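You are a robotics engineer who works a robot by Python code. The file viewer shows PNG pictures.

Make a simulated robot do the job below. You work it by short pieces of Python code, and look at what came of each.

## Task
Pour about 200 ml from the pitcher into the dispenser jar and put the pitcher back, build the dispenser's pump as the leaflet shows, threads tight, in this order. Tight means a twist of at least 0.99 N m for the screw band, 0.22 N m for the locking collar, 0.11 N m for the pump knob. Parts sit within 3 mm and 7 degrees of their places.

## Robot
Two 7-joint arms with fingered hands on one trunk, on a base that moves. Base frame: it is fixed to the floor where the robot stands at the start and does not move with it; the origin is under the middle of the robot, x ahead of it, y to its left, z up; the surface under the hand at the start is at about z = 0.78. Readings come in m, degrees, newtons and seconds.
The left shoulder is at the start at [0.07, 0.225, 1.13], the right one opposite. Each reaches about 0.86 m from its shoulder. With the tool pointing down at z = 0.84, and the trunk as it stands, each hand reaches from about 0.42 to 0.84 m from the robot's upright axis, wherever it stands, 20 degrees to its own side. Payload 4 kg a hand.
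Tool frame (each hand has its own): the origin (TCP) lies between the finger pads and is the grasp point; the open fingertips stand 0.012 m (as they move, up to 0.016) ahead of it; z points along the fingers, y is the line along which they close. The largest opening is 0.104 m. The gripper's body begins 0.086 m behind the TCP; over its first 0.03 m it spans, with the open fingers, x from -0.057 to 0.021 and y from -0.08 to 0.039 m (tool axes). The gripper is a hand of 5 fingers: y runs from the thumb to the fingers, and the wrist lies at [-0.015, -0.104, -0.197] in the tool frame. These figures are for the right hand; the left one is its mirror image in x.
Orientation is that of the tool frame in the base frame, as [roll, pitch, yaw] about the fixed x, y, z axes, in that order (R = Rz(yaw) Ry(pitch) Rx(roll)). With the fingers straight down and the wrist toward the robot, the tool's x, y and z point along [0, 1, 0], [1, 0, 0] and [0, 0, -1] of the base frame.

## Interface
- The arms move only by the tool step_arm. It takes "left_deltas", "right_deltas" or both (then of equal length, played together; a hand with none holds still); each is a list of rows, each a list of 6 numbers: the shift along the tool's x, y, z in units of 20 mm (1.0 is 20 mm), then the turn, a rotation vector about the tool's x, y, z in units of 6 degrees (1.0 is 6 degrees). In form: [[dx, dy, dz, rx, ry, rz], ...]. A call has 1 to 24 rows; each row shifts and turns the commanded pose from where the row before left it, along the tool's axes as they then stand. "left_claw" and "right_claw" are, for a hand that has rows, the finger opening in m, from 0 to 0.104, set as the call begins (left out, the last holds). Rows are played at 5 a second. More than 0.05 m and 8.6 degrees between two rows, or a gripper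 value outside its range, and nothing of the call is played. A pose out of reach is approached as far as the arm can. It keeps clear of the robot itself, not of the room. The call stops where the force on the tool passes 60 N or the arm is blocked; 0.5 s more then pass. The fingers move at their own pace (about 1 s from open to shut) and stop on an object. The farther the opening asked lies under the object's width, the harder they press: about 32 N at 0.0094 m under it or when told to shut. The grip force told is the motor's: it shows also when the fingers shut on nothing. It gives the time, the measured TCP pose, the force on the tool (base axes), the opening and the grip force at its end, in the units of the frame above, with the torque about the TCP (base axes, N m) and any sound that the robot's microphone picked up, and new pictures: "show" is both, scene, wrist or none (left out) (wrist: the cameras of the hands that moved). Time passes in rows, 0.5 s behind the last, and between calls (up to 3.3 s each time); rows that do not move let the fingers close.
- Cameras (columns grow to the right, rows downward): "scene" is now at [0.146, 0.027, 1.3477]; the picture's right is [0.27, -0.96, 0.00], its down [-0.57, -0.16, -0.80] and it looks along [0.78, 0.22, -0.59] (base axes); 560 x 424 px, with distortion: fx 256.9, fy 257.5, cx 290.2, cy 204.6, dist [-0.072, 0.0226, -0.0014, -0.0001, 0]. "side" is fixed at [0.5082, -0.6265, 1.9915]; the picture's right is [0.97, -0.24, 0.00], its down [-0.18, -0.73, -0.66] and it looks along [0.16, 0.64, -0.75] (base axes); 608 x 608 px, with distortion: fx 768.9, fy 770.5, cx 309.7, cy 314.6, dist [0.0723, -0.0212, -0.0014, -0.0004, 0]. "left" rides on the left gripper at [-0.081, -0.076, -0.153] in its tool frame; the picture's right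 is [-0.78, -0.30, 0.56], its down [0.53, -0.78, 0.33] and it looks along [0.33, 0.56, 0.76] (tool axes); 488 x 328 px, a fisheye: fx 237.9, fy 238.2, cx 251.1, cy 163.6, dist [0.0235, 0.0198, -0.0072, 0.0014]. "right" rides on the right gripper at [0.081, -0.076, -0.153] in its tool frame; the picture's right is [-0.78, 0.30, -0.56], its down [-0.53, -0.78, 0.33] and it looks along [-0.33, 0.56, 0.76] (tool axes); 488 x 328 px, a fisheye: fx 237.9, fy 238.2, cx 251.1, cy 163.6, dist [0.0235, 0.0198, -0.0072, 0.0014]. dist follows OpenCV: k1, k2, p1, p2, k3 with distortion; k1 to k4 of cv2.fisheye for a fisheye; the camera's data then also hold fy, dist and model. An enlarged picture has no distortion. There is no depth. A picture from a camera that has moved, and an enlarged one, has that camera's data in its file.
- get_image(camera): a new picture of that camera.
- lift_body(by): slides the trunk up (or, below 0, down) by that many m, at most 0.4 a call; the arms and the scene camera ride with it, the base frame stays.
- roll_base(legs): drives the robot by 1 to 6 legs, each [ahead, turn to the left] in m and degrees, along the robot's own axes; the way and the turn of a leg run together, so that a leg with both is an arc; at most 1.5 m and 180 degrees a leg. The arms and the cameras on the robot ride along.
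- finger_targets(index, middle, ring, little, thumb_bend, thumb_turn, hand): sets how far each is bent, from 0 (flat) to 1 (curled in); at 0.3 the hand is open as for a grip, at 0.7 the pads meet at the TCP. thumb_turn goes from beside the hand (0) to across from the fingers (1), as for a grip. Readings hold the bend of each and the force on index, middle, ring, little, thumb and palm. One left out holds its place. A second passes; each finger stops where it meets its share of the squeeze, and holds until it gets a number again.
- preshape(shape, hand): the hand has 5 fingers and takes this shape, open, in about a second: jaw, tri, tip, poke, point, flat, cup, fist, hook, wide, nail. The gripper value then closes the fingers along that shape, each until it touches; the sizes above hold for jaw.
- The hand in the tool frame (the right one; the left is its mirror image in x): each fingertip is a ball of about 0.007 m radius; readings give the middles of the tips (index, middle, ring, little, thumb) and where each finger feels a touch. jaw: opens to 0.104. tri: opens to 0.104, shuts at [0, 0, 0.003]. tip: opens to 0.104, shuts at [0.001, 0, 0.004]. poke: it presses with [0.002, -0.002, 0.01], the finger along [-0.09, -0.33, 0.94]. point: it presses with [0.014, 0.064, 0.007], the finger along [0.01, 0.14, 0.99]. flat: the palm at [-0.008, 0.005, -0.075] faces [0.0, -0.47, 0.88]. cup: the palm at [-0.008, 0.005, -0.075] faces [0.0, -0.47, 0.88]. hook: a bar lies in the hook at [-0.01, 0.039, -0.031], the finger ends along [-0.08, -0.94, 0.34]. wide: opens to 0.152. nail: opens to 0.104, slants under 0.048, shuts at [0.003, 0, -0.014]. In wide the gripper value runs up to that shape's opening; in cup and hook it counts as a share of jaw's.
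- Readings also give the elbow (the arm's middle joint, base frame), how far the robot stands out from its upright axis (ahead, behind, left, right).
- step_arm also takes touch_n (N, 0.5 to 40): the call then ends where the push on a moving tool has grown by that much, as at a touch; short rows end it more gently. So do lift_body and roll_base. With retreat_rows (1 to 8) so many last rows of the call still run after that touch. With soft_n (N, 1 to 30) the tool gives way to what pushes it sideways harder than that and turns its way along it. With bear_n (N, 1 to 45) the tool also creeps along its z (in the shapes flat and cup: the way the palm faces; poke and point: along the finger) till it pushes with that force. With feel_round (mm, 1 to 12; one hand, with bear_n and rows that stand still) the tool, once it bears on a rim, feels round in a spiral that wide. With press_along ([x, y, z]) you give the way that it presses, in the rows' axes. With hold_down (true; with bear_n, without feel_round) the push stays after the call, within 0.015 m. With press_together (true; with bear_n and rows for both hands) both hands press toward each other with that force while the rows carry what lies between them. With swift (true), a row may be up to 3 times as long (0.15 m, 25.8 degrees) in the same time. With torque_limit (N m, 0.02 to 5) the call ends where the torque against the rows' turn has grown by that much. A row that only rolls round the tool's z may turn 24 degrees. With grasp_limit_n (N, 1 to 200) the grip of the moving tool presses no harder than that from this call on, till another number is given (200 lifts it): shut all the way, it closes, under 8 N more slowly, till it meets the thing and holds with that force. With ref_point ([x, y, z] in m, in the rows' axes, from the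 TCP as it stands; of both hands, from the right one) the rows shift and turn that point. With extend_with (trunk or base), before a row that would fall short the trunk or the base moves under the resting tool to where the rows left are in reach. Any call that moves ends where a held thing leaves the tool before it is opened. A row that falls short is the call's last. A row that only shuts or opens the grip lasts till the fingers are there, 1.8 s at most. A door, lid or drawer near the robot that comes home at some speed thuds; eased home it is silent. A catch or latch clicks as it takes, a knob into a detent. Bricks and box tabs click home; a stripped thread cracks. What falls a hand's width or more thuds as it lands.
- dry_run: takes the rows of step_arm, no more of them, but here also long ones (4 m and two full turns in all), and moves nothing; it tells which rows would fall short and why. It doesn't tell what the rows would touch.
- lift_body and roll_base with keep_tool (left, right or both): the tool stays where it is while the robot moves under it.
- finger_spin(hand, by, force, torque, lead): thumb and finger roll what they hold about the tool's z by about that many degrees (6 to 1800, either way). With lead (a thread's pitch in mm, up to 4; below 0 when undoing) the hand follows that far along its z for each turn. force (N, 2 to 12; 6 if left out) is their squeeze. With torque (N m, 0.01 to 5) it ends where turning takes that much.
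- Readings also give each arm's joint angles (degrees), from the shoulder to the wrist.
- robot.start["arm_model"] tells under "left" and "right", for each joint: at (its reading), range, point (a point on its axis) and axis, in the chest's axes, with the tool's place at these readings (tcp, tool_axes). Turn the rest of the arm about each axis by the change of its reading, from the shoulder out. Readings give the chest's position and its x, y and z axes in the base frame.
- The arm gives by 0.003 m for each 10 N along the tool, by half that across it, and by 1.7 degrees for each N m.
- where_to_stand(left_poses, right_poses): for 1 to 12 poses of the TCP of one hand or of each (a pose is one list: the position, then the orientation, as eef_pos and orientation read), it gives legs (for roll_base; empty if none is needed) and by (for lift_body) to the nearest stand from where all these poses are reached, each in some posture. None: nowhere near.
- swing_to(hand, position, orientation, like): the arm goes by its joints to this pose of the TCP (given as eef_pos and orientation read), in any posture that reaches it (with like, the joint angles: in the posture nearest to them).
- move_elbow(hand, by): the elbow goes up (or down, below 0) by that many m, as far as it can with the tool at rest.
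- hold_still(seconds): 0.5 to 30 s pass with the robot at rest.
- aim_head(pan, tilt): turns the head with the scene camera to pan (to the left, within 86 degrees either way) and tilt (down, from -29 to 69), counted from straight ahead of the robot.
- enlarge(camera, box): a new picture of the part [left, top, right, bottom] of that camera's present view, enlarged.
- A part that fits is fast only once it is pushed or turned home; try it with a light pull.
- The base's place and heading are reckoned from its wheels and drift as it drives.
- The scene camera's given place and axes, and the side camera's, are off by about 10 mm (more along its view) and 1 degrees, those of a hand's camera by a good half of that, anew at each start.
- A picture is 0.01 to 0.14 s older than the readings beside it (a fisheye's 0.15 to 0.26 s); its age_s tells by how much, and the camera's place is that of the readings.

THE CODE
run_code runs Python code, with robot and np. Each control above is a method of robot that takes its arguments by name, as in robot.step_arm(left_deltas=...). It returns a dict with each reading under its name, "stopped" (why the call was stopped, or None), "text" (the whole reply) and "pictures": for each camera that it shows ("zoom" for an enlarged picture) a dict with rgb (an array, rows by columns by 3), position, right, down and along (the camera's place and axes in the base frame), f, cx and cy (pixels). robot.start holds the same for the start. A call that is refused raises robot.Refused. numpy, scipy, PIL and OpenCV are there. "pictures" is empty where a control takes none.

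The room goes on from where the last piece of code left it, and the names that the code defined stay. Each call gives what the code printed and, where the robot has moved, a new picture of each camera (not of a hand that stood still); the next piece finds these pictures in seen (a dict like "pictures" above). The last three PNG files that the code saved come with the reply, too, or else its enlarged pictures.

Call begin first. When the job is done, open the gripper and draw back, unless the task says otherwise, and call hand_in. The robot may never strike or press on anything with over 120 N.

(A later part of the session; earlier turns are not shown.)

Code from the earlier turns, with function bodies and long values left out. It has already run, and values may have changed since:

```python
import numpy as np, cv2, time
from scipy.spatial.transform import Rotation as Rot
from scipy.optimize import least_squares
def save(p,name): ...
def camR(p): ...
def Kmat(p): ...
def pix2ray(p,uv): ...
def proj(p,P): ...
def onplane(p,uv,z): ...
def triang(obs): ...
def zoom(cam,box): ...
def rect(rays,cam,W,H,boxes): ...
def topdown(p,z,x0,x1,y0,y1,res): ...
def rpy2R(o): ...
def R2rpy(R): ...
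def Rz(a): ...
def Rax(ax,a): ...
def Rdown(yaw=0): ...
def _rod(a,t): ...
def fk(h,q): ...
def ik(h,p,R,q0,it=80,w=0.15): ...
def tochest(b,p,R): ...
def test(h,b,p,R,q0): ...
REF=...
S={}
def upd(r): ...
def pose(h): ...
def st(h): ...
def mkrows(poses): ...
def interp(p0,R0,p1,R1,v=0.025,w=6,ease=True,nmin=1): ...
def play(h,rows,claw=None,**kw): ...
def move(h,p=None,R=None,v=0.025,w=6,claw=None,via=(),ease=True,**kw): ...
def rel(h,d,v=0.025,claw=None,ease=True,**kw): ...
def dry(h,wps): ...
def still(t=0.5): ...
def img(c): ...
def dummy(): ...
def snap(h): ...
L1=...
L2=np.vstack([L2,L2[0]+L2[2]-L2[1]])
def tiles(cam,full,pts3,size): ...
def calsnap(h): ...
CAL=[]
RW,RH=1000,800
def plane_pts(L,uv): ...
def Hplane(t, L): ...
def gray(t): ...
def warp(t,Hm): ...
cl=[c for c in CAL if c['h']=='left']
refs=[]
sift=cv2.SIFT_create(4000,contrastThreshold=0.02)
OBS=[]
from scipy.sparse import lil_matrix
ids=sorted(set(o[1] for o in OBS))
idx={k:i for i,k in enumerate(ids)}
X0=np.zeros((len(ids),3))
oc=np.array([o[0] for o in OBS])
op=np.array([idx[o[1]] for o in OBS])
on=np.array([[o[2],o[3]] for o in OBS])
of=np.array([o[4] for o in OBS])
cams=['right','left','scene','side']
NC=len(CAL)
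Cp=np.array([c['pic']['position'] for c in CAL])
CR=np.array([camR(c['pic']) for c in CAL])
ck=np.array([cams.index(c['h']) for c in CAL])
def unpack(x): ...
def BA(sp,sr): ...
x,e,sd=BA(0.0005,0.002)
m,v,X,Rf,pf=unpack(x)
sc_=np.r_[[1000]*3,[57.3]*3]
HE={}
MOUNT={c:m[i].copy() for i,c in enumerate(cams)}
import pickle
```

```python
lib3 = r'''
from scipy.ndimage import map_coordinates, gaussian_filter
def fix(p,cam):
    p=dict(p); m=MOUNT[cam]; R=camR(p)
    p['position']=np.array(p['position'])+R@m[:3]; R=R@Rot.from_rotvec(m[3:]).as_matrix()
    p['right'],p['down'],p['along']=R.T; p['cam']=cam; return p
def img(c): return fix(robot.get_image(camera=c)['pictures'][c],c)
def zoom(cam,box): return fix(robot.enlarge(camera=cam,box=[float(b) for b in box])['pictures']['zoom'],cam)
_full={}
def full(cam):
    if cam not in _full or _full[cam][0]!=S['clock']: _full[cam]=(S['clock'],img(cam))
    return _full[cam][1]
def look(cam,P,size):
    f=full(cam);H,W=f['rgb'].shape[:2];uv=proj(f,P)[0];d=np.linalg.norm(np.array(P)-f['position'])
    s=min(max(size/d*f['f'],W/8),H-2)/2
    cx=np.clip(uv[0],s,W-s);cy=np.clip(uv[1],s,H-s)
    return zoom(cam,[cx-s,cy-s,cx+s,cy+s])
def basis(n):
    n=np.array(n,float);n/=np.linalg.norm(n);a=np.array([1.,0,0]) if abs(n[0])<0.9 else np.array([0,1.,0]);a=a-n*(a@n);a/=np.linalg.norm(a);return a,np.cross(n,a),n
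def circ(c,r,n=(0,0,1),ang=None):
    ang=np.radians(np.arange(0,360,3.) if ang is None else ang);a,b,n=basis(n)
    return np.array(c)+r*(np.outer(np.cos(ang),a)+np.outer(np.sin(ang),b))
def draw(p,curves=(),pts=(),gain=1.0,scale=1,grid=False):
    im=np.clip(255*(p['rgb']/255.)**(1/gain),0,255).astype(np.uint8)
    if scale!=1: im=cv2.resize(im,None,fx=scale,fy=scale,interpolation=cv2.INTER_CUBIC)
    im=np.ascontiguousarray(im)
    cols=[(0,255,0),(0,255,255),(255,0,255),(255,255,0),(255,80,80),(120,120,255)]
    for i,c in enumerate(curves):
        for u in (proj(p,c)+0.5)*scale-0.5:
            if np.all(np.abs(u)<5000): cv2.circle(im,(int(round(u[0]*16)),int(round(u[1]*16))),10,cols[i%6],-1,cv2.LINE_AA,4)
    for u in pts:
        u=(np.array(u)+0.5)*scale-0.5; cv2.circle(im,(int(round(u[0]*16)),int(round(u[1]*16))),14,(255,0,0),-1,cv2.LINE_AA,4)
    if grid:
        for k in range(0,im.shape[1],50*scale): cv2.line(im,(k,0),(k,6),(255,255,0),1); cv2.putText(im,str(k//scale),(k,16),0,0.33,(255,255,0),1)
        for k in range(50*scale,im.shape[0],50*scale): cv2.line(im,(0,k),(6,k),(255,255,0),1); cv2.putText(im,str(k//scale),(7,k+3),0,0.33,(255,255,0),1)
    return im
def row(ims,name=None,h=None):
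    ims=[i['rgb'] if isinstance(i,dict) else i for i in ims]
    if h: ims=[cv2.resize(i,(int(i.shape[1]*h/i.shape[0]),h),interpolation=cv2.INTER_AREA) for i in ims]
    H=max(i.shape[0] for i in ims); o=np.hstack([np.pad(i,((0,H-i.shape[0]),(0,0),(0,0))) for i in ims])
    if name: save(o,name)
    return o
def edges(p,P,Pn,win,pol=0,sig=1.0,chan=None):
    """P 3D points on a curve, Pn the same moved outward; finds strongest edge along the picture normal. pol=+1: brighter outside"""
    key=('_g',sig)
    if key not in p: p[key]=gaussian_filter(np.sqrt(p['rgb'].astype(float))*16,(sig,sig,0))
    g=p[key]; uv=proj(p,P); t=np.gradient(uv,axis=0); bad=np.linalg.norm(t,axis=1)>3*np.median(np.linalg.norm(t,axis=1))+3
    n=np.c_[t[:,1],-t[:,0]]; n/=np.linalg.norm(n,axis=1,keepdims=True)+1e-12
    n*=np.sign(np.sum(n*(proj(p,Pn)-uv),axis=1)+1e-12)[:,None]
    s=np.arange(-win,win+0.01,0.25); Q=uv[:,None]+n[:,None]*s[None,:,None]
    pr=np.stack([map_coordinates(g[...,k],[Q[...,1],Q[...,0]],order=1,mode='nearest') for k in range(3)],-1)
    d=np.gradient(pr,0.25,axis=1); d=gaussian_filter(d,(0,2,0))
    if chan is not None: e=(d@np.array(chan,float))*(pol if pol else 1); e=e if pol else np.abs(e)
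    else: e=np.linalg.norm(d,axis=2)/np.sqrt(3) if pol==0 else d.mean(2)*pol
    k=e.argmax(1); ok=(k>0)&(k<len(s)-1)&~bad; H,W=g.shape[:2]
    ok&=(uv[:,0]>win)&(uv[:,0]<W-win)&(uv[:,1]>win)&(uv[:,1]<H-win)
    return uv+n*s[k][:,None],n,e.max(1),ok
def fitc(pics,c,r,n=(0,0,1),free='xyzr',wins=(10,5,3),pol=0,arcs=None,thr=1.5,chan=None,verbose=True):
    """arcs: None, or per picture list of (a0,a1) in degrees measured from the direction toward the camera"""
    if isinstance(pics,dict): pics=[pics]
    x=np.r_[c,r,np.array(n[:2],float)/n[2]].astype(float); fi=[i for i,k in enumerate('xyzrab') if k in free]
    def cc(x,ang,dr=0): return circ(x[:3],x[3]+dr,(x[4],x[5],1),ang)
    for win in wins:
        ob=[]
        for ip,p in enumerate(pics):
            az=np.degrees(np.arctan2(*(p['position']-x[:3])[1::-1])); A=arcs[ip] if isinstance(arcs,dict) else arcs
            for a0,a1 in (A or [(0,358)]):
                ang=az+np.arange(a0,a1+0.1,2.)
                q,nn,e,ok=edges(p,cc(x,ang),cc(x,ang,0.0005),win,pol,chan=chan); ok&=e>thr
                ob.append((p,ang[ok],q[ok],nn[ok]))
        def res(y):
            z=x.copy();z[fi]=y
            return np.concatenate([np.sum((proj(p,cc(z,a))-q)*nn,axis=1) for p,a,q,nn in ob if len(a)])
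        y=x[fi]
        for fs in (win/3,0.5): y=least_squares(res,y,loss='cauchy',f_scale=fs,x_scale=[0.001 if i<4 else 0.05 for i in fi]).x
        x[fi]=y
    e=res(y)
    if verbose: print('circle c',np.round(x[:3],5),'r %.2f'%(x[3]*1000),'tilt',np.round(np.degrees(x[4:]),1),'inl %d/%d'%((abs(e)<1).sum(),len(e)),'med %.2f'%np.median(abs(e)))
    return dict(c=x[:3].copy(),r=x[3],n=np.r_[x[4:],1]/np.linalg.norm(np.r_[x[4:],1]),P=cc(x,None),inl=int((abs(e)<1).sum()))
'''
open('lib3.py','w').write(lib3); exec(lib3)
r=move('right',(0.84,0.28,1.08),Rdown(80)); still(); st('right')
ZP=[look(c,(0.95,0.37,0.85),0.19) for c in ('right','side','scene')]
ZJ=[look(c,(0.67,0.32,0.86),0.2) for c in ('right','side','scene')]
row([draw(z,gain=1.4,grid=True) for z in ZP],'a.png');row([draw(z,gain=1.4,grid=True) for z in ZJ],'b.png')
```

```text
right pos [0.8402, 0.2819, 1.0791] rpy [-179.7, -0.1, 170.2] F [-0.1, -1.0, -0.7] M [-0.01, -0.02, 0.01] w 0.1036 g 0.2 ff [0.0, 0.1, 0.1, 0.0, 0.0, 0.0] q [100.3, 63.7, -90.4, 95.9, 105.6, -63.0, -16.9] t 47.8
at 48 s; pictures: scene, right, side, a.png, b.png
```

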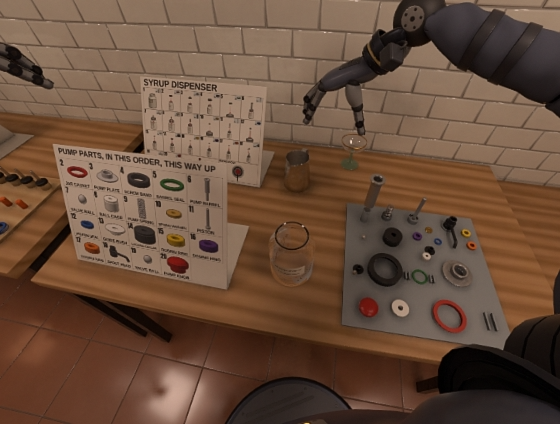

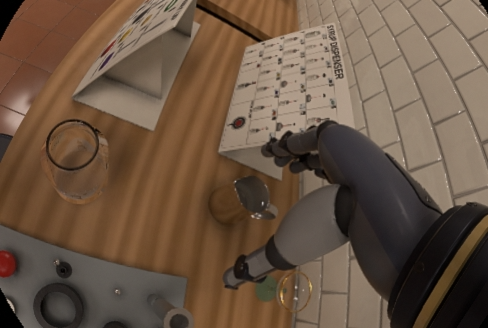

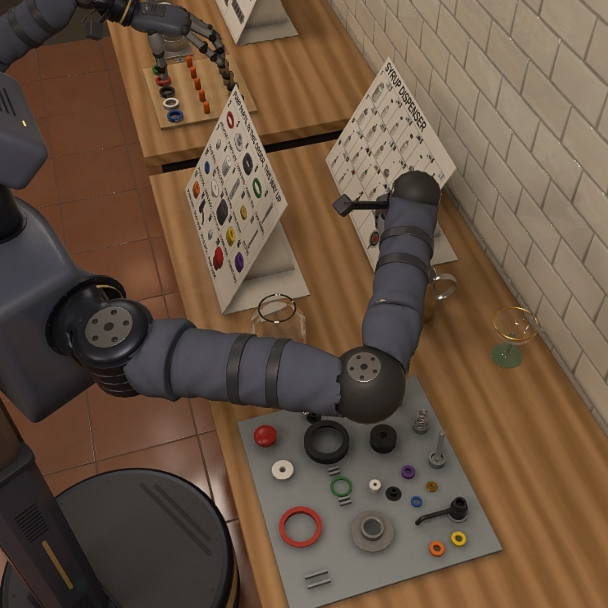

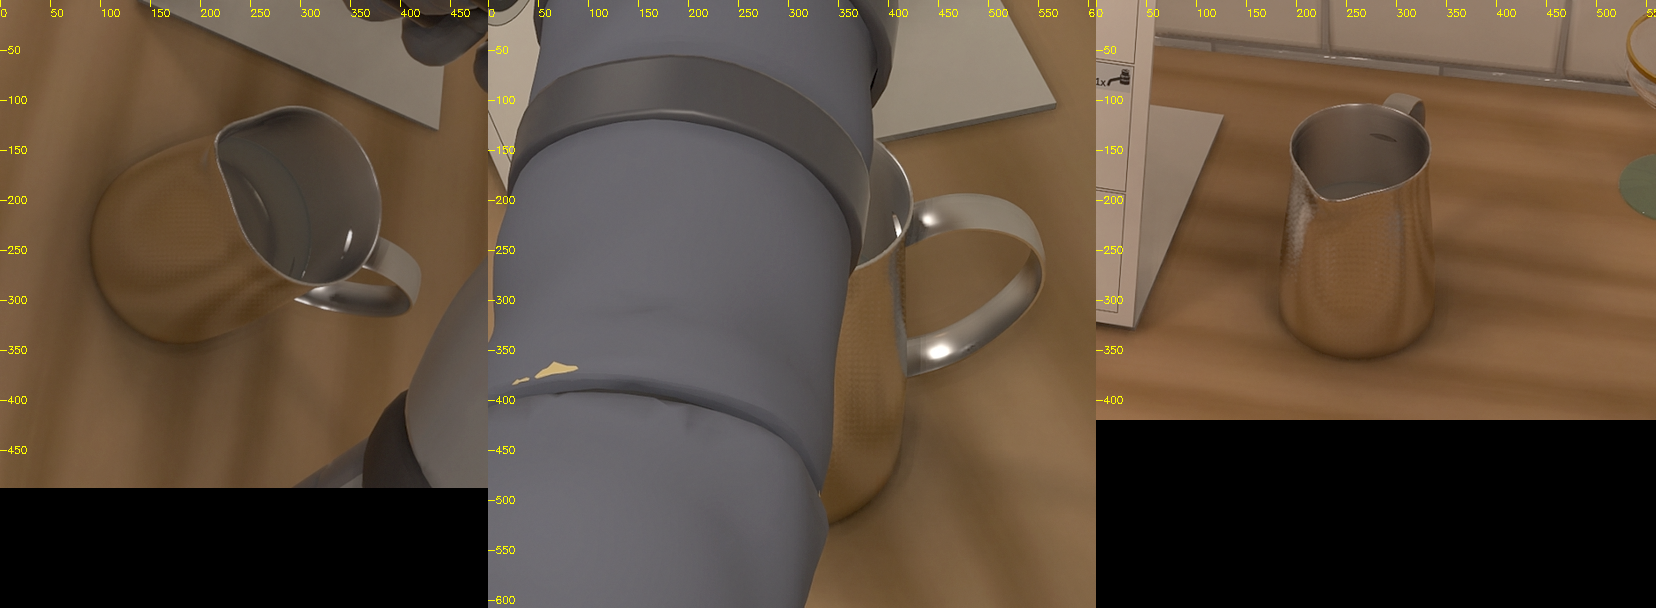

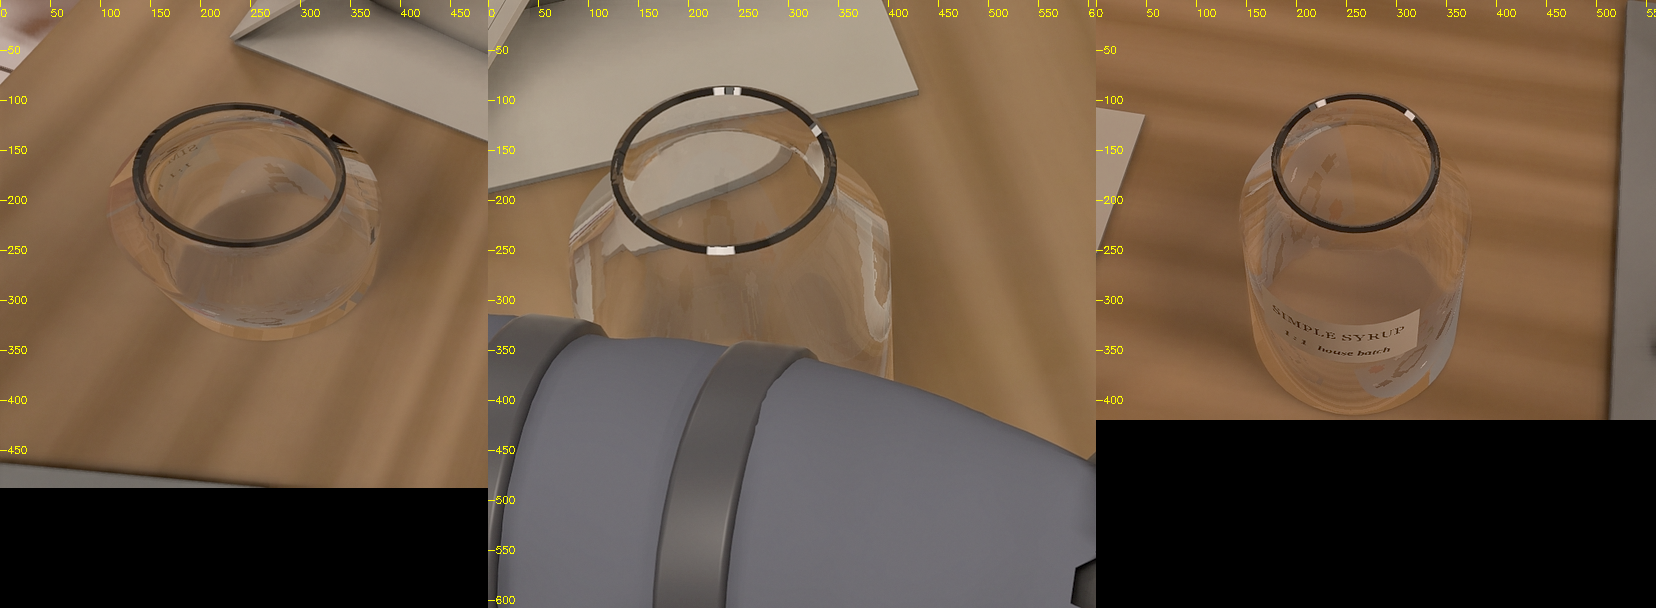

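```python
ZP[1]=fix(REF['pitcher'],'side'); ZJ[1]=fix(REF['jar'],'side')
c,e=triang([(ZJ[0],(239,174)),(ZJ[1],(292,167)),(ZJ[2],(260,162))]);print(c,e)
jo=fitc(ZJ,c,0.033,pol=1); ji=fitc(ZJ,jo['c'],jo['r']-0.003,pol=-1,wins=(4,3))
sp,e=triang([(ZP[0],(217,140)),(ZP[1],(131,203)),(ZP[2],(231,199))]);print('spout',sp,e)
pc,e=triang([(ZP[0],(307,197)),(ZP[1],(258,200)),(ZP[2],(265,148))]);print('rim',pc,e)
hd,e=triang([(ZP[0],(395,262)),(ZP[1],(440,222)),(ZP[2],(310,99))]);print('handle',hd,e)
pr=fitc(ZP,pc,0.034,wins=(8,4,3))
pb=fitc(ZP,np.r_[pr['c'][:2],0.787],0.041,free='zr',arcs=[(-80,80)],wins=(12,5,3))
cv=[pr['P'],pb['P']]+[circ(np.r_[pr['c'][:2],z],0.037) for z in (0.84,)]
row([draw(z,cv,gain=1.4) for z in ZP],'a.png',h=480)
row([draw(z,[jo['P'],ji['P'],circ(np.r_[jo['c'][:2],0.783],0.048),circ(np.r_[jo['c'][:2],0.89],0.048)],gain=1.4) for z in ZJ],'b.png',h=480)
print('az spout',np.degrees(np.arctan2(*(sp-pr['c'])[1::-1])),np.degrees(np.arctan2(*(sp-hd)[1::-1])))
```

```text
[0.6505 0.3241 0.9258] [0.0016577578054656024, 0.0010944721373485255, 0.0010417199414510497]
circle c [0.6511 0.3256 0.9258] r 35.93 tilt [0. 0.] inl 292/395 med 0.21
circle c [0.6511 0.3256 0.9254] r 32.44 tilt [0. 0.] inl 250/401 med 0.60
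spout [0.9075 0.3851 0.8911] [0.0018480121885162655, 0.001408419501893872, 0.0009431543845738188]
rim [0.9498 0.3775 0.8903] [0.0018690171126716996, 0.0010864126699163842, 0.0009835942906319802]
handle [1.0101 0.3686 0.8754] [0.003715888158912069, 0.0019034079058015282, 0.0020854632131718535]
circle c [0.9499 0.3784 0.8912] r 34.58 tilt [0. 0.] inl 241/388 med 0.73
circle c [0.9499 0.3784 0.778 ] r 40.53 tilt [0. 0.] inl 100/184 med 0.92
az spout 171.0887038138813 170.87084407465912
at 48 s; pictures: a.png, b.png
```

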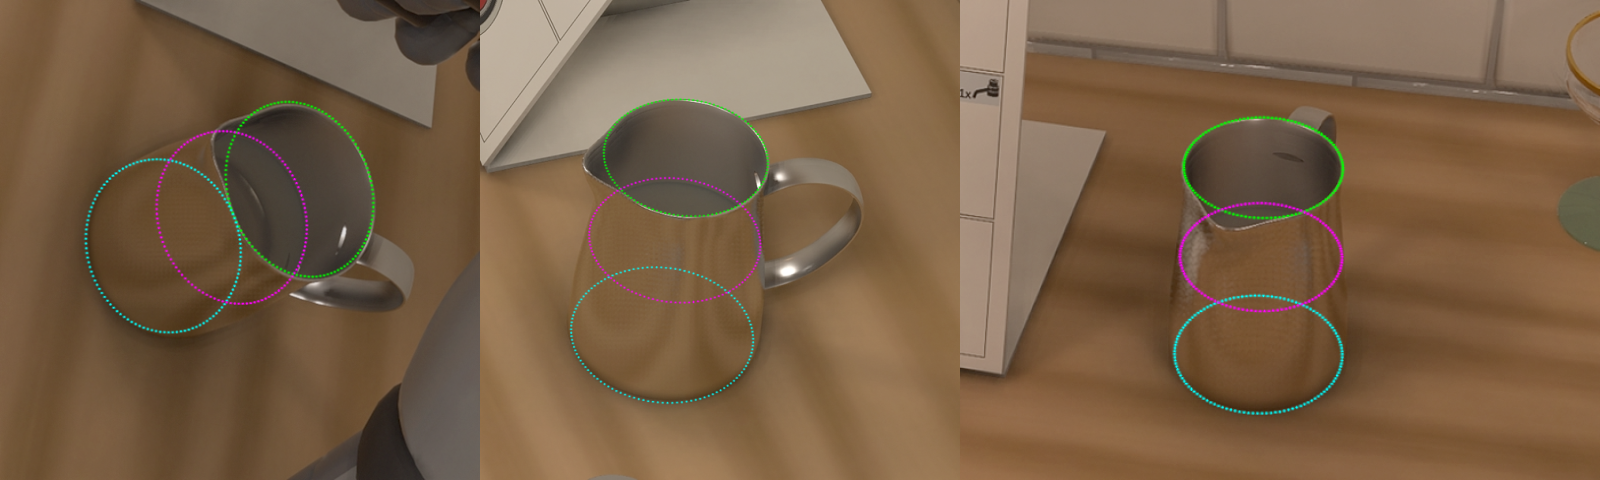

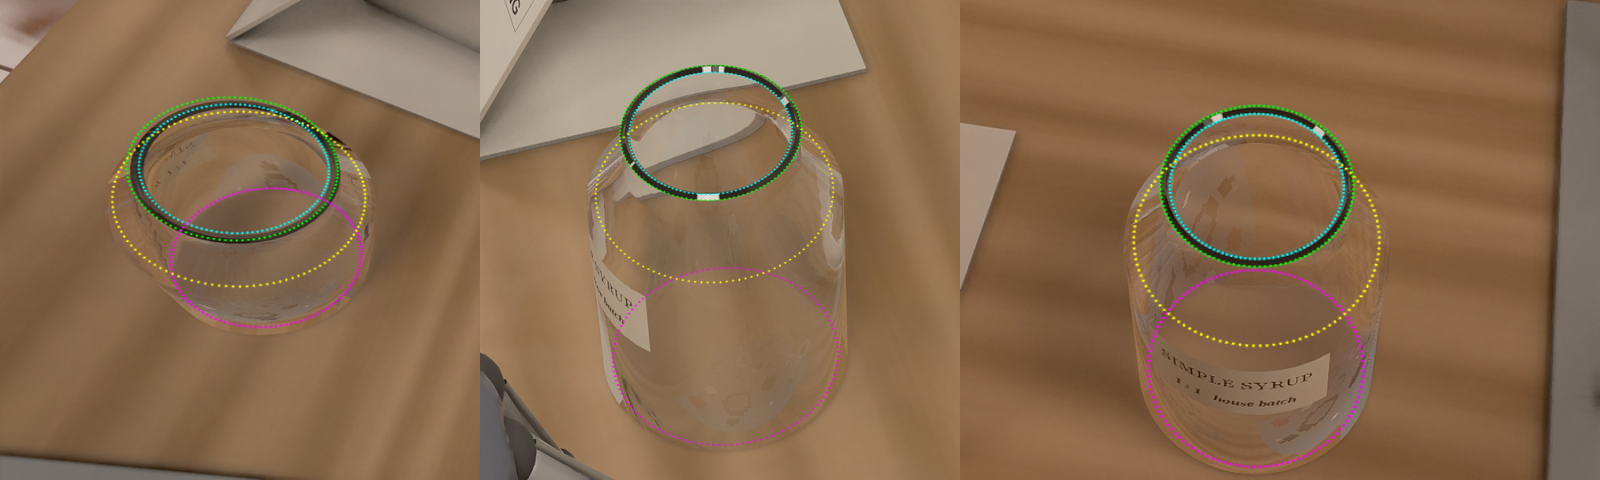

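```python
lib4=r'''
def sil(p,c,zs,r0,win=8,side=(1,-1),thr=0.5):
    """silhouette radius of an upright body of revolution"""
    out=[]
    d=np.r_[np.array(c[:2])-p['position'][:2],0];D=np.linalg.norm(d);d/=D;l=np.array([-d[1],d[0],0])
    zs=np.array(zs);r0=np.broadcast_to(r0,zs.shape)
    for sg in side:
        u=sg*l[None]*np.sqrt(1-(r0/D)**2)[:,None]-d[None]*(r0/D)[:,None]
        P=np.c_[np.full(len(zs),c[0]),np.full(len(zs),c[1]),zs]+u*r0[:,None]
        q,n,e,ok=edges(p,P,P+u*0.001,win)
        k=np.sum((proj(p,P+u*0.001)-proj(p,P))*n,axis=1)
        rr=r0+np.sum((q-proj(p,P))*n,axis=1)/k*0.001; rr[~(ok&(e>thr))]=np.nan; out.append(rr)
    return np.array(out)
'''
open('lib4.py','w').write(lib4); exec(lib4)
PC=pr['c'].copy(); JC=jo['c'].copy()
zs=np.arange(0.785,0.89,0.01)
print(zs)
for z in ZP: print(np.round(sil(z,PC,zs,np.interp(zs,[0.78,0.87,0.89],[0.044,0.035,0.0345]),win=7)*1000,1))
zs2_=np.arange(0.79,0.89,0.01)
for z in ZJ: print(np.round(sil(z,JC,zs2_,0.052,win=7)*1000,1))
for k in (0,1):
    lq=fitc(ZP[k],np.r_[PC[:2],0.838],0.038,free='z',arcs=[(145,215)],wins=(6,3),thr=0.3)
for t in (2,5,5,10):
    r=still(t); print(t,r['right_wrist_force'],r['right_moment'])
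print(r['text'][:900])
row([draw(z,[lq['P']],gain=1.6) for z in ZP[:2]],'a.png')
```

```text
[0.785 0.795 0.805 0.815 0.825 0.835 0.845 0.855 0.865 0.875 0.885]
[[40.7 40.8 40.5 40.2 39.4 38.4 37.1 34.7 35.2 35.9 33.3]
 [43.7 43.8 43.6  nan 41.7 40.8 39.3 37.5 37.7 36.3 35.3]]
[[43.1 42.1 41.8 41.3 40.3 39.1 38.  35.6  nan 35.3  nan]
 [42.7 42.6 42.1 40.8 40.6 39.5 37.  35.3 35.2  nan 35.1]]
[[41.8 41.1 38.9 41.8 37.6 36.8 37.2 36.  34.7 33.4 33.9]
 [41.3 42.   nan 40.8 36.2 38.5 37.6 36.5 35.2 34.1 32.9]]
[[52.  51.9 51.8 52.  52.2 50.8 50.  51.6 52.1 52. ]
 [53.9 54.  51.9 52.3 48.8 48.9 50.6 53.6 51.4 51.9]]
[[51.9 51.9 51.9 52.  52.1 51.1  nan 51.6 51.7 50. ]
 [52.2 52.2 52.2 52.2 52.2 50.6 52.1 52.1 52.3 52.3]]
[[52.1 52.2 52.2  nan 50.  52.1 52.1 52.  52.2  nan]
 [51.9 52.  52.  52.  52.  52.2 50.5 51.3 49.5 52. ]]
circle c [0.9499 0.3784 0.8354] r 38.00 tilt [0. 0.] inl 17/30 med 0.76
circle c [0.9499 0.3784 0.8367] r 38.00 tilt [0. 0.] inl 36/36 med 0.25
2 [0.2, 1.2, 0.5] [0.01, 0.0, -0.02]
5 [-0.5, 0.4, 0.2] [0.02, 0.0, 0.01]
5 [1.1, -0.4, 0.3] [0.01, 0.03, -0.02]
10 [-0.2, -0.3, 0.4] [0.01, -0.01, -0.03]
clock: 69.8
left_eef_pos: [0.5803, 0.7208, 1.1998]
left_orientation: [160.8, -5.2, 76.0]
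left_wrist_force: [0.8, 0.4, -1.1]
left_mean force: [0.05, -0.03, 0.0]
left_moment: [0.01, -0.04, -0.03]
left_gripper_width: 0.1036
left_grasp_force: 0.1
left_shape: jaw
left_bend: [0.3, 0.3, 0.3, 0.3, 0.3, 0.97]
left_finger forces: [0.0, 0.0, 0.0, 0.0, 0.0, 0.0]
left_fingertips: [[-0.0056, 0.0579, 0.0036], [0.0111, 0.0592, 0.0039], [0.0284, 0.0597, -0.0003], [0.0426, 0.0578, -0.0187], [0.0003, -0.0591, 0.0025]]
left_joint angles: [86.7, 61.8, -57.9, 100.3, 97.7, -62.8, -10.1]
left_elbow: [0.1514, 0.7698, 1.199]
right_eef_pos: [0.8403, 0.2818, 1.0792]
right_orientation: [-179.7, -0.1, 170.2]
right_wrist_force: [-0.2, -0.3, 0.4]
right_mean force: [-0.01, -0.02, 0.06]
right_moment: [0.01, -0.01, -0.03]
right_gripper_width: 0.1036
right_grasp_force: 0.0
right_shape: jaw
right_bend: [0.3, 0.3, 0.3, 0.3,
at 70 s; pictures: scene, side, a.png
```

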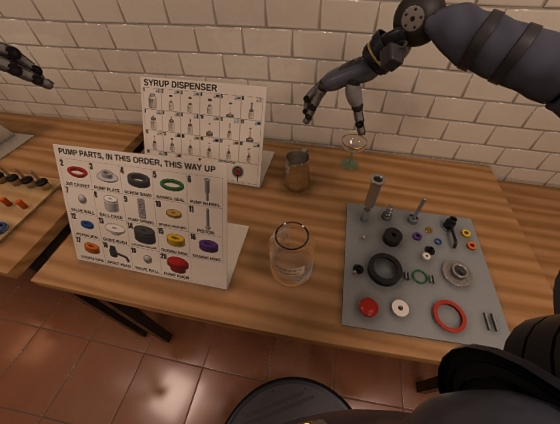

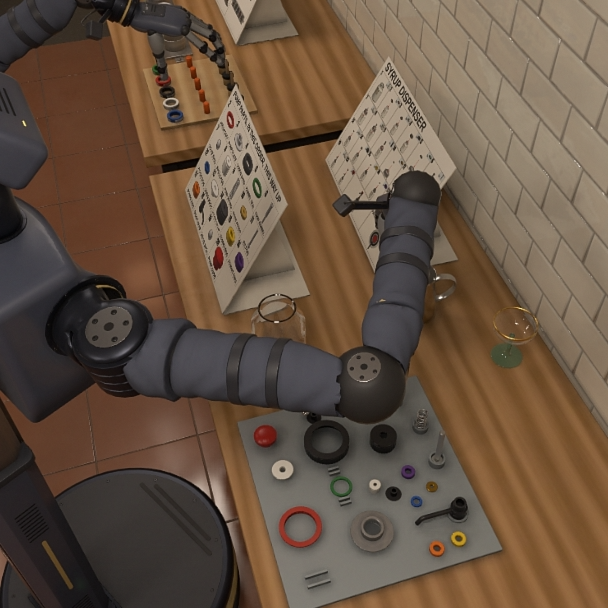

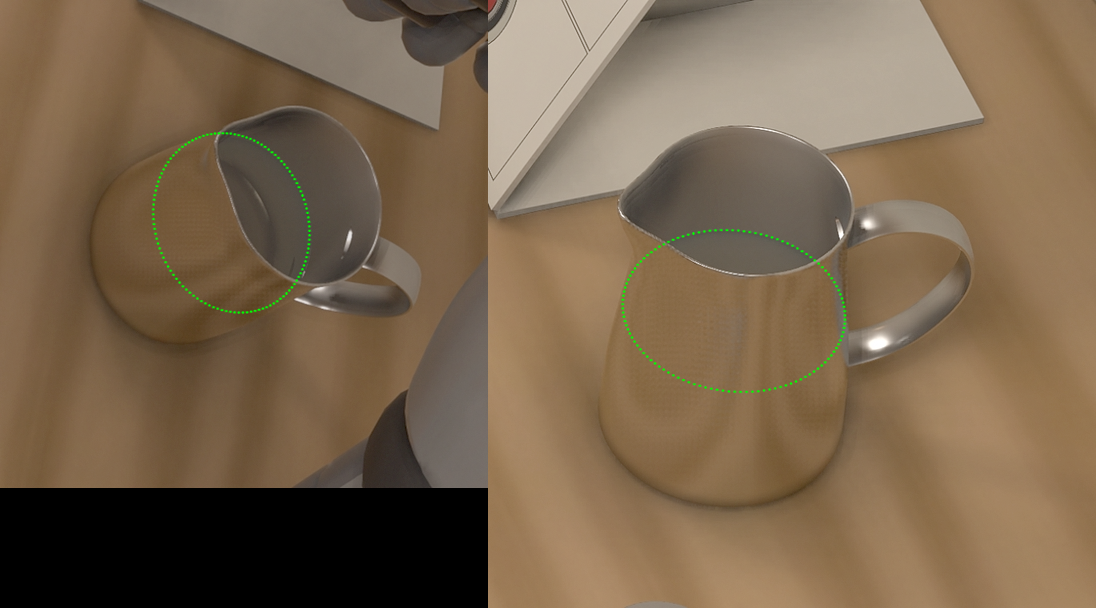

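```python
Rg=Rdown(81); pg=np.r_[PC[:2]+0.010*Rg[:2,0],0.852]; print(pg)
print(dry('right',[(pg+[0,0,0.15],Rg),(pg,Rg)]))
r=move('right',pg+[0,0,0.075],Rg,via=[(pg+[-0.02,-0.02,0.17],Rg)]); still(); st('right'); print(S['right_elbow'],S['chest position'])
Z=[look(c,PC+[0,0,0.01],0.2) for c in ('right','scene')]
f=fitc(Z[0],PC,0.0346,free='xy',wins=(10,4,3))
p,R=pose('right');print(R.T@(f['c']-p))
row([draw(z,[f['P']],gain=1.4) for z in Z],'a.png')
```

```text
[0.9401 0.38   0.852 ]
every row is in reach
right fingertips at the last pose, as now bent (base frame): [[0.945, 0.437, 0.85], [0.962, 0.435, 0.849], [0.979, 0.432, 0.853], [0.993, 0.428, 0.873], [0.933, 0.32, 0.851]]
right pos [0.9419, 0.3786, 0.9277] rpy [179.8, 0.2, 170.8] F [0.6, -0.2, -0.8] M [0.01, 0.0, -0.01] w 0.1036 g 0.1 ff [0.1, 0.0, 0.1, 0.0, 0.0, 0.0] q [81.0, 38.0, -87.7, 55.7, 108.6, -52.2, -39.7] t 73.4
[0.7235, 0.0462, 1.1638] [0.2201, 0.2146, 1.2044]
circle c [0.9491 0.3777 0.8912] r 34.60 tilt [0. 0.] inl 108/136 med 0.26
[-0.0071  0.0002  0.0365]
at 73 s; pictures: scene, right, side, a.png
```

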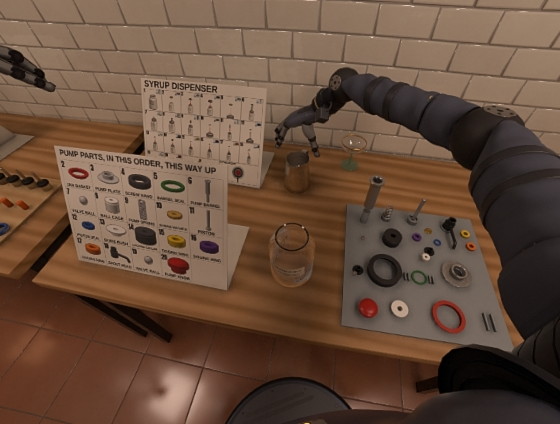

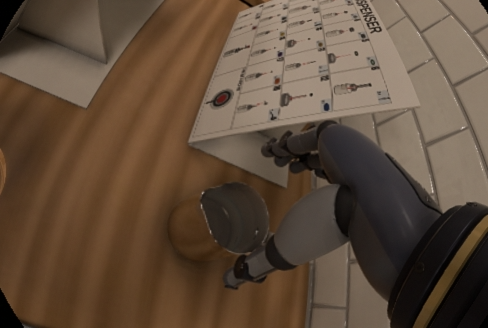

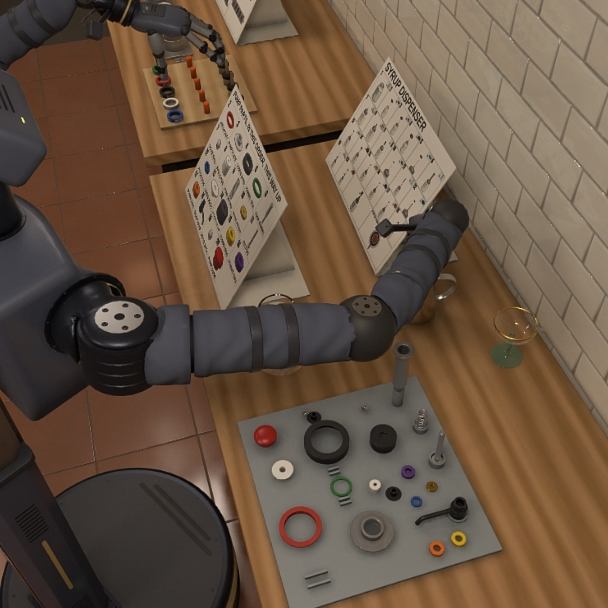

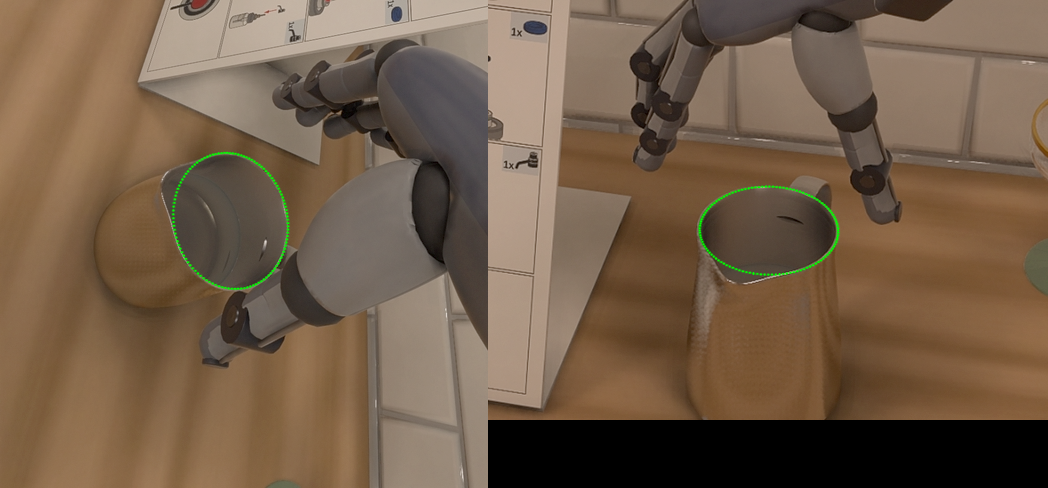

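```python
def claw(h,w,n=1,**kw): return upd(robot.step_arm(**{h+'_deltas':[[0]*6]*n,h+'_claw':float(w)},**kw))
def shape(h,s): return upd(robot.preshape(shape=s,hand=h))
def handview(h,cam,size=0.17,x=0.0):
    p,R=pose(h);z=look(cam,p+R@[0,0,-0.045],size)
    ys=np.arange(0.08,-0.08,-0.0004);zs=np.arange(-0.12,0.03,0.0004);Z_,Y_=np.meshgrid(zs,ys,indexing='ij')
    uv=proj(z,p+np.c_[np.full(Y_.size,x),Y_.ravel(),Z_.ravel()]@R.T).reshape(Y_.shape+(2,)).astype(np.float32)
    im=np.ascontiguousarray(cv2.remap(draw(z,gain=1.5),uv[...,0],uv[...,1],cv2.INTER_LINEAR))
    for y in (-0.035,0,0.035): c=int((0.08-y)/0.0004);cv2.line(im,(c,0),(c,400),(0,255,0),1)
    for zz in (-0.06,-0.04,-0.02,0): c=int((zz+0.12)/0.0004);cv2.line(im,(0,c),(400,c),(0,255,0),1)
    return im
rel('right',[0,0,0.02])
ims=[]
claw('right',0.07);print(S['right_fingertips'],S['right_bend']);ims.append(handview('right','scene'))
shape('right','wide');claw('right',0.07,3);print(S['right_fingertips'],S['right_bend']);ims.append(handview('right','scene'))
shape('right','tri');claw('right',0.07,3);print(S['right_fingertips'],S['right_bend']);ims.append(handview('right','scene'))
row(ims,'a.png')
```

```text
[[0.0066, 0.0376, 0.0047], [-0.0118, 0.0423, 0.0035], [-0.0269, 0.0427, 0.0008], [-0.0428, 0.0438, -0.0132], [0.0007, -0.0323, 0.0028]] [0.46, 0.44, 0.43, 0.44, 0.48, 1.0]
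[[0.0061, 0.0418, 0.0047], [-0.0108, 0.0415, 0.0047], [-0.0269, 0.0427, -0.0001], [-0.043, 0.0434, -0.013], [-0.0001, -0.0428, 0.0029]] [0.43, 0.44, 0.43, 0.43, 0.42, 0.99]
[[0.0085, 0.042, 0.0049], [-0.0085, 0.0424, 0.0037], [-0.0251, -0.0068, -0.0545], [-0.0358, -0.0074, -0.0615], [0.0, -0.0436, 0.0034]] [0.43, 0.43, 0.95, 0.96, 0.45, 0.99]
at 81 s; pictures: scene, right, side, a.png
```

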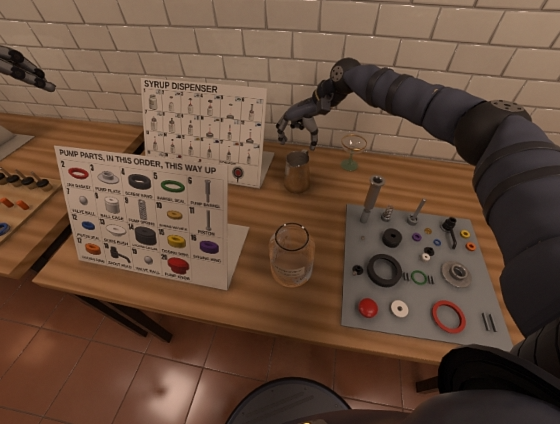

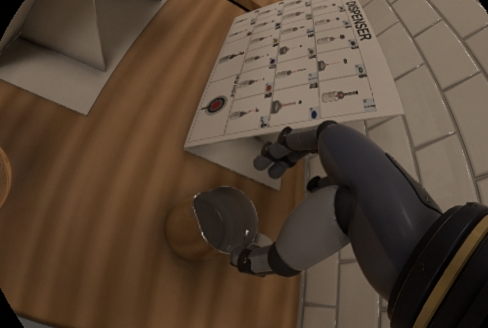

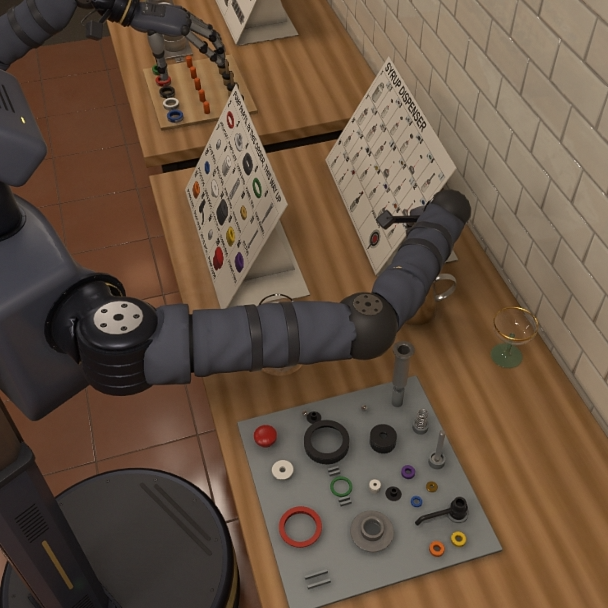

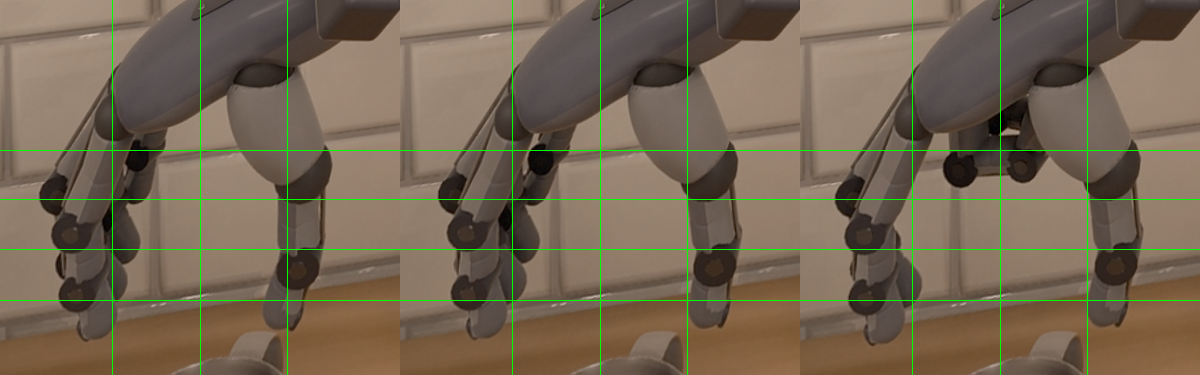

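```python
shape('right','jaw'); claw('right',0.104,3)
pg=np.r_[f['c'][:2]+0.010*Rg[:2,0],0.859]
move('right',pg+[0,0,0.05],Rg,v=0.015)
r=move('right',pg,Rg,v=0.008,touch_n=4); st('right')
claw('right',0.0,10,grasp_limit_n=6); st('right');print(S['right_fingertips'])
claw('right',0.0,6,grasp_limit_n=200); st('right');print(S['right_fingertips']); print([ (k,S[k]) for k in S if 'touch' in k])
Z=[look(c,PC+[0,0,-0.02],0.2) for c in ('right','scene')]
row([draw(z,[f['P']],gain=1.4) for z in Z],'a.png')
```

```text
right pos [0.9402, 0.3797, 0.8583] rpy [-179.7, 0.4, 170.8] F [0.8, -0.2, -0.2] M [-0.03, -0.03, 0.02] w 0.0981 g 0.0 ff [0.0, 0.1, 0.0, 0.0, 0.0, 0.0] q [74.6, 34.8, -87.3, 50.2, 109.6, -47.8, -45.0] t 86.3
right pos [0.9405, 0.3797, 0.8582] rpy [-179.7, 0.4, 170.9] F [0.2, -1.7, -0.7] M [-0.01, -0.01, 0.02] w 0.0673 g 6.1 ff [2.9, 1.4, 0.7, 0.1, 6.8, 0.1] q [74.6, 34.8, -87.4, 50.2, 109.5, -47.8, -45.0] t 89.7
[[0.0061, 0.0424, 0.0042], [-0.0111, 0.044, 0.0045], [-0.0283, 0.0398, -0.0005], [-0.043, 0.0395, -0.0121], [0.0018, -0.0404, 0.0028]]
right pos [0.9403, 0.3801, 0.8587] rpy [-179.7, 0.4, 170.9] F [0.0, -2.4, 1.4] M [-0.1, -0.02, -0.01] w 0.0586 g 31.4 ff [16.3, 8.6, 4.3, 0.0, 31.1, 0.1] q [74.6, 34.8, -87.4, 50.2, 109.5, -47.8, -44.9] t 91.0
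[[0.0061, 0.0413, 0.0034], [-0.0111, 0.044, 0.0045], [-0.0278, 0.0397, 0.0001], [-0.0431, 0.0389, -0.0127], [0.001, -0.0385, 0.003]]
[('right_touch', [[0.0055, 0.0366, 0.0034], [-0.0102, 0.0392, 0.0046], [-0.0249, 0.0343, 0.0013], None, [0.0, -0.0331, 0.0041]])]
at 91 s; pictures: scene, right, side, a.png
```

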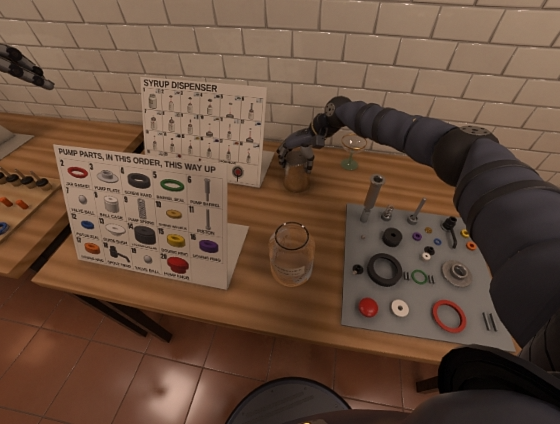

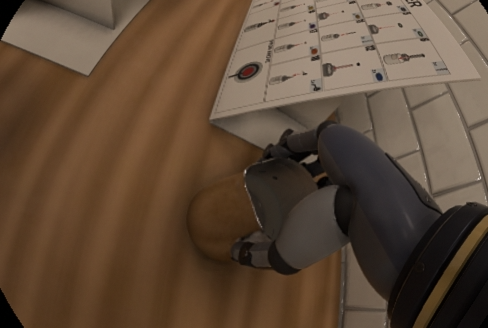

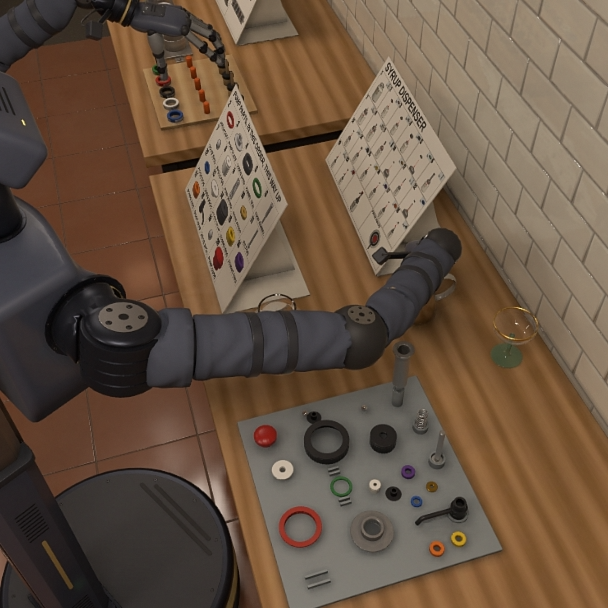

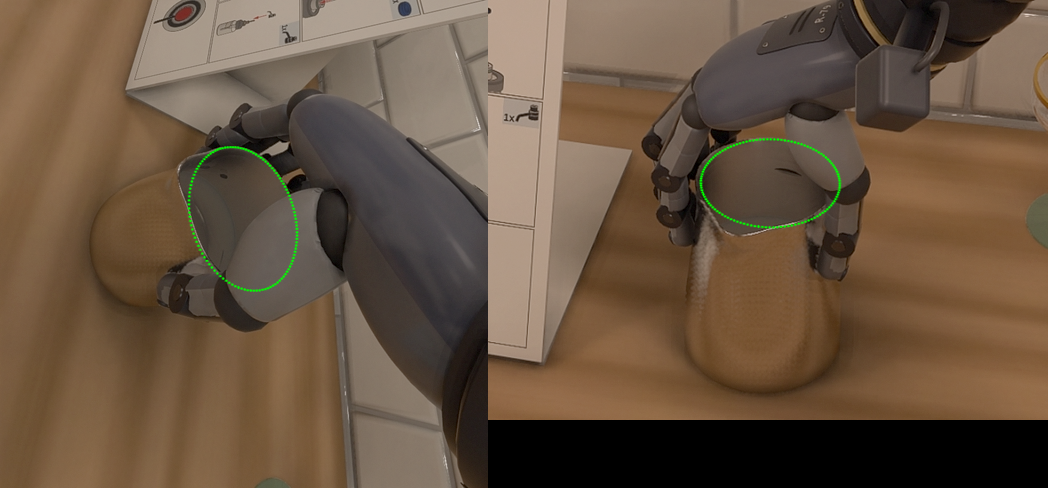

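```python
PG=pose('right')
rel('right',[0,0,0.03],v=0.004); r=still(10); st('right'); print(r['right_mean force'],S['right_touch']); W0=r['right_mean force'][2]
Z=[look(c,PC+[0,0,0.0],0.2) for c in ('right','scene')]
f2=fitc(Z,PC+[0,0,0.03],0.0346,free='xyzab',wins=(8,4,3))
p,R=pose('right');print(R.T@(f2['c']-p),R.T@f2['n'])
row([draw(z,[f2['P'],circ(np.r_[PC[:2],0.778+0.03],0.0405)],gain=1.4) for z in Z],'a.png')
```

```text
right pos [0.9397, 0.3791, 0.8886] rpy [-179.8, 0.3, 170.9] F [-0.4, -0.1, -5.3] M [0.0, 0.01, 0.0] w 0.0583 g 32.4 ff [17.6, 9.4, 5.3, 0.0, 30.4, 0.0] q [78.3, 36.7, -89.4, 53.8, 109.8, -49.1, -41.9] t 103.9
[0.05, 0.0, -5.3] [[0.0061, 0.0364, 0.0036], [-0.0086, 0.0405, 0.0044], [-0.0249, 0.0357, 0.0005], None, [-0.0002, -0.0337, 0.0036]]
circle c [0.9506 0.3814 0.9177] r 34.60 tilt [-1.6 -0.3] inl 134/191 med 0.47
[-0.0106  0.0039 -0.029 ] [ 0.0222 -0.0124 -0.9997]
at 104 s; pictures: scene, right, side, a.png
```

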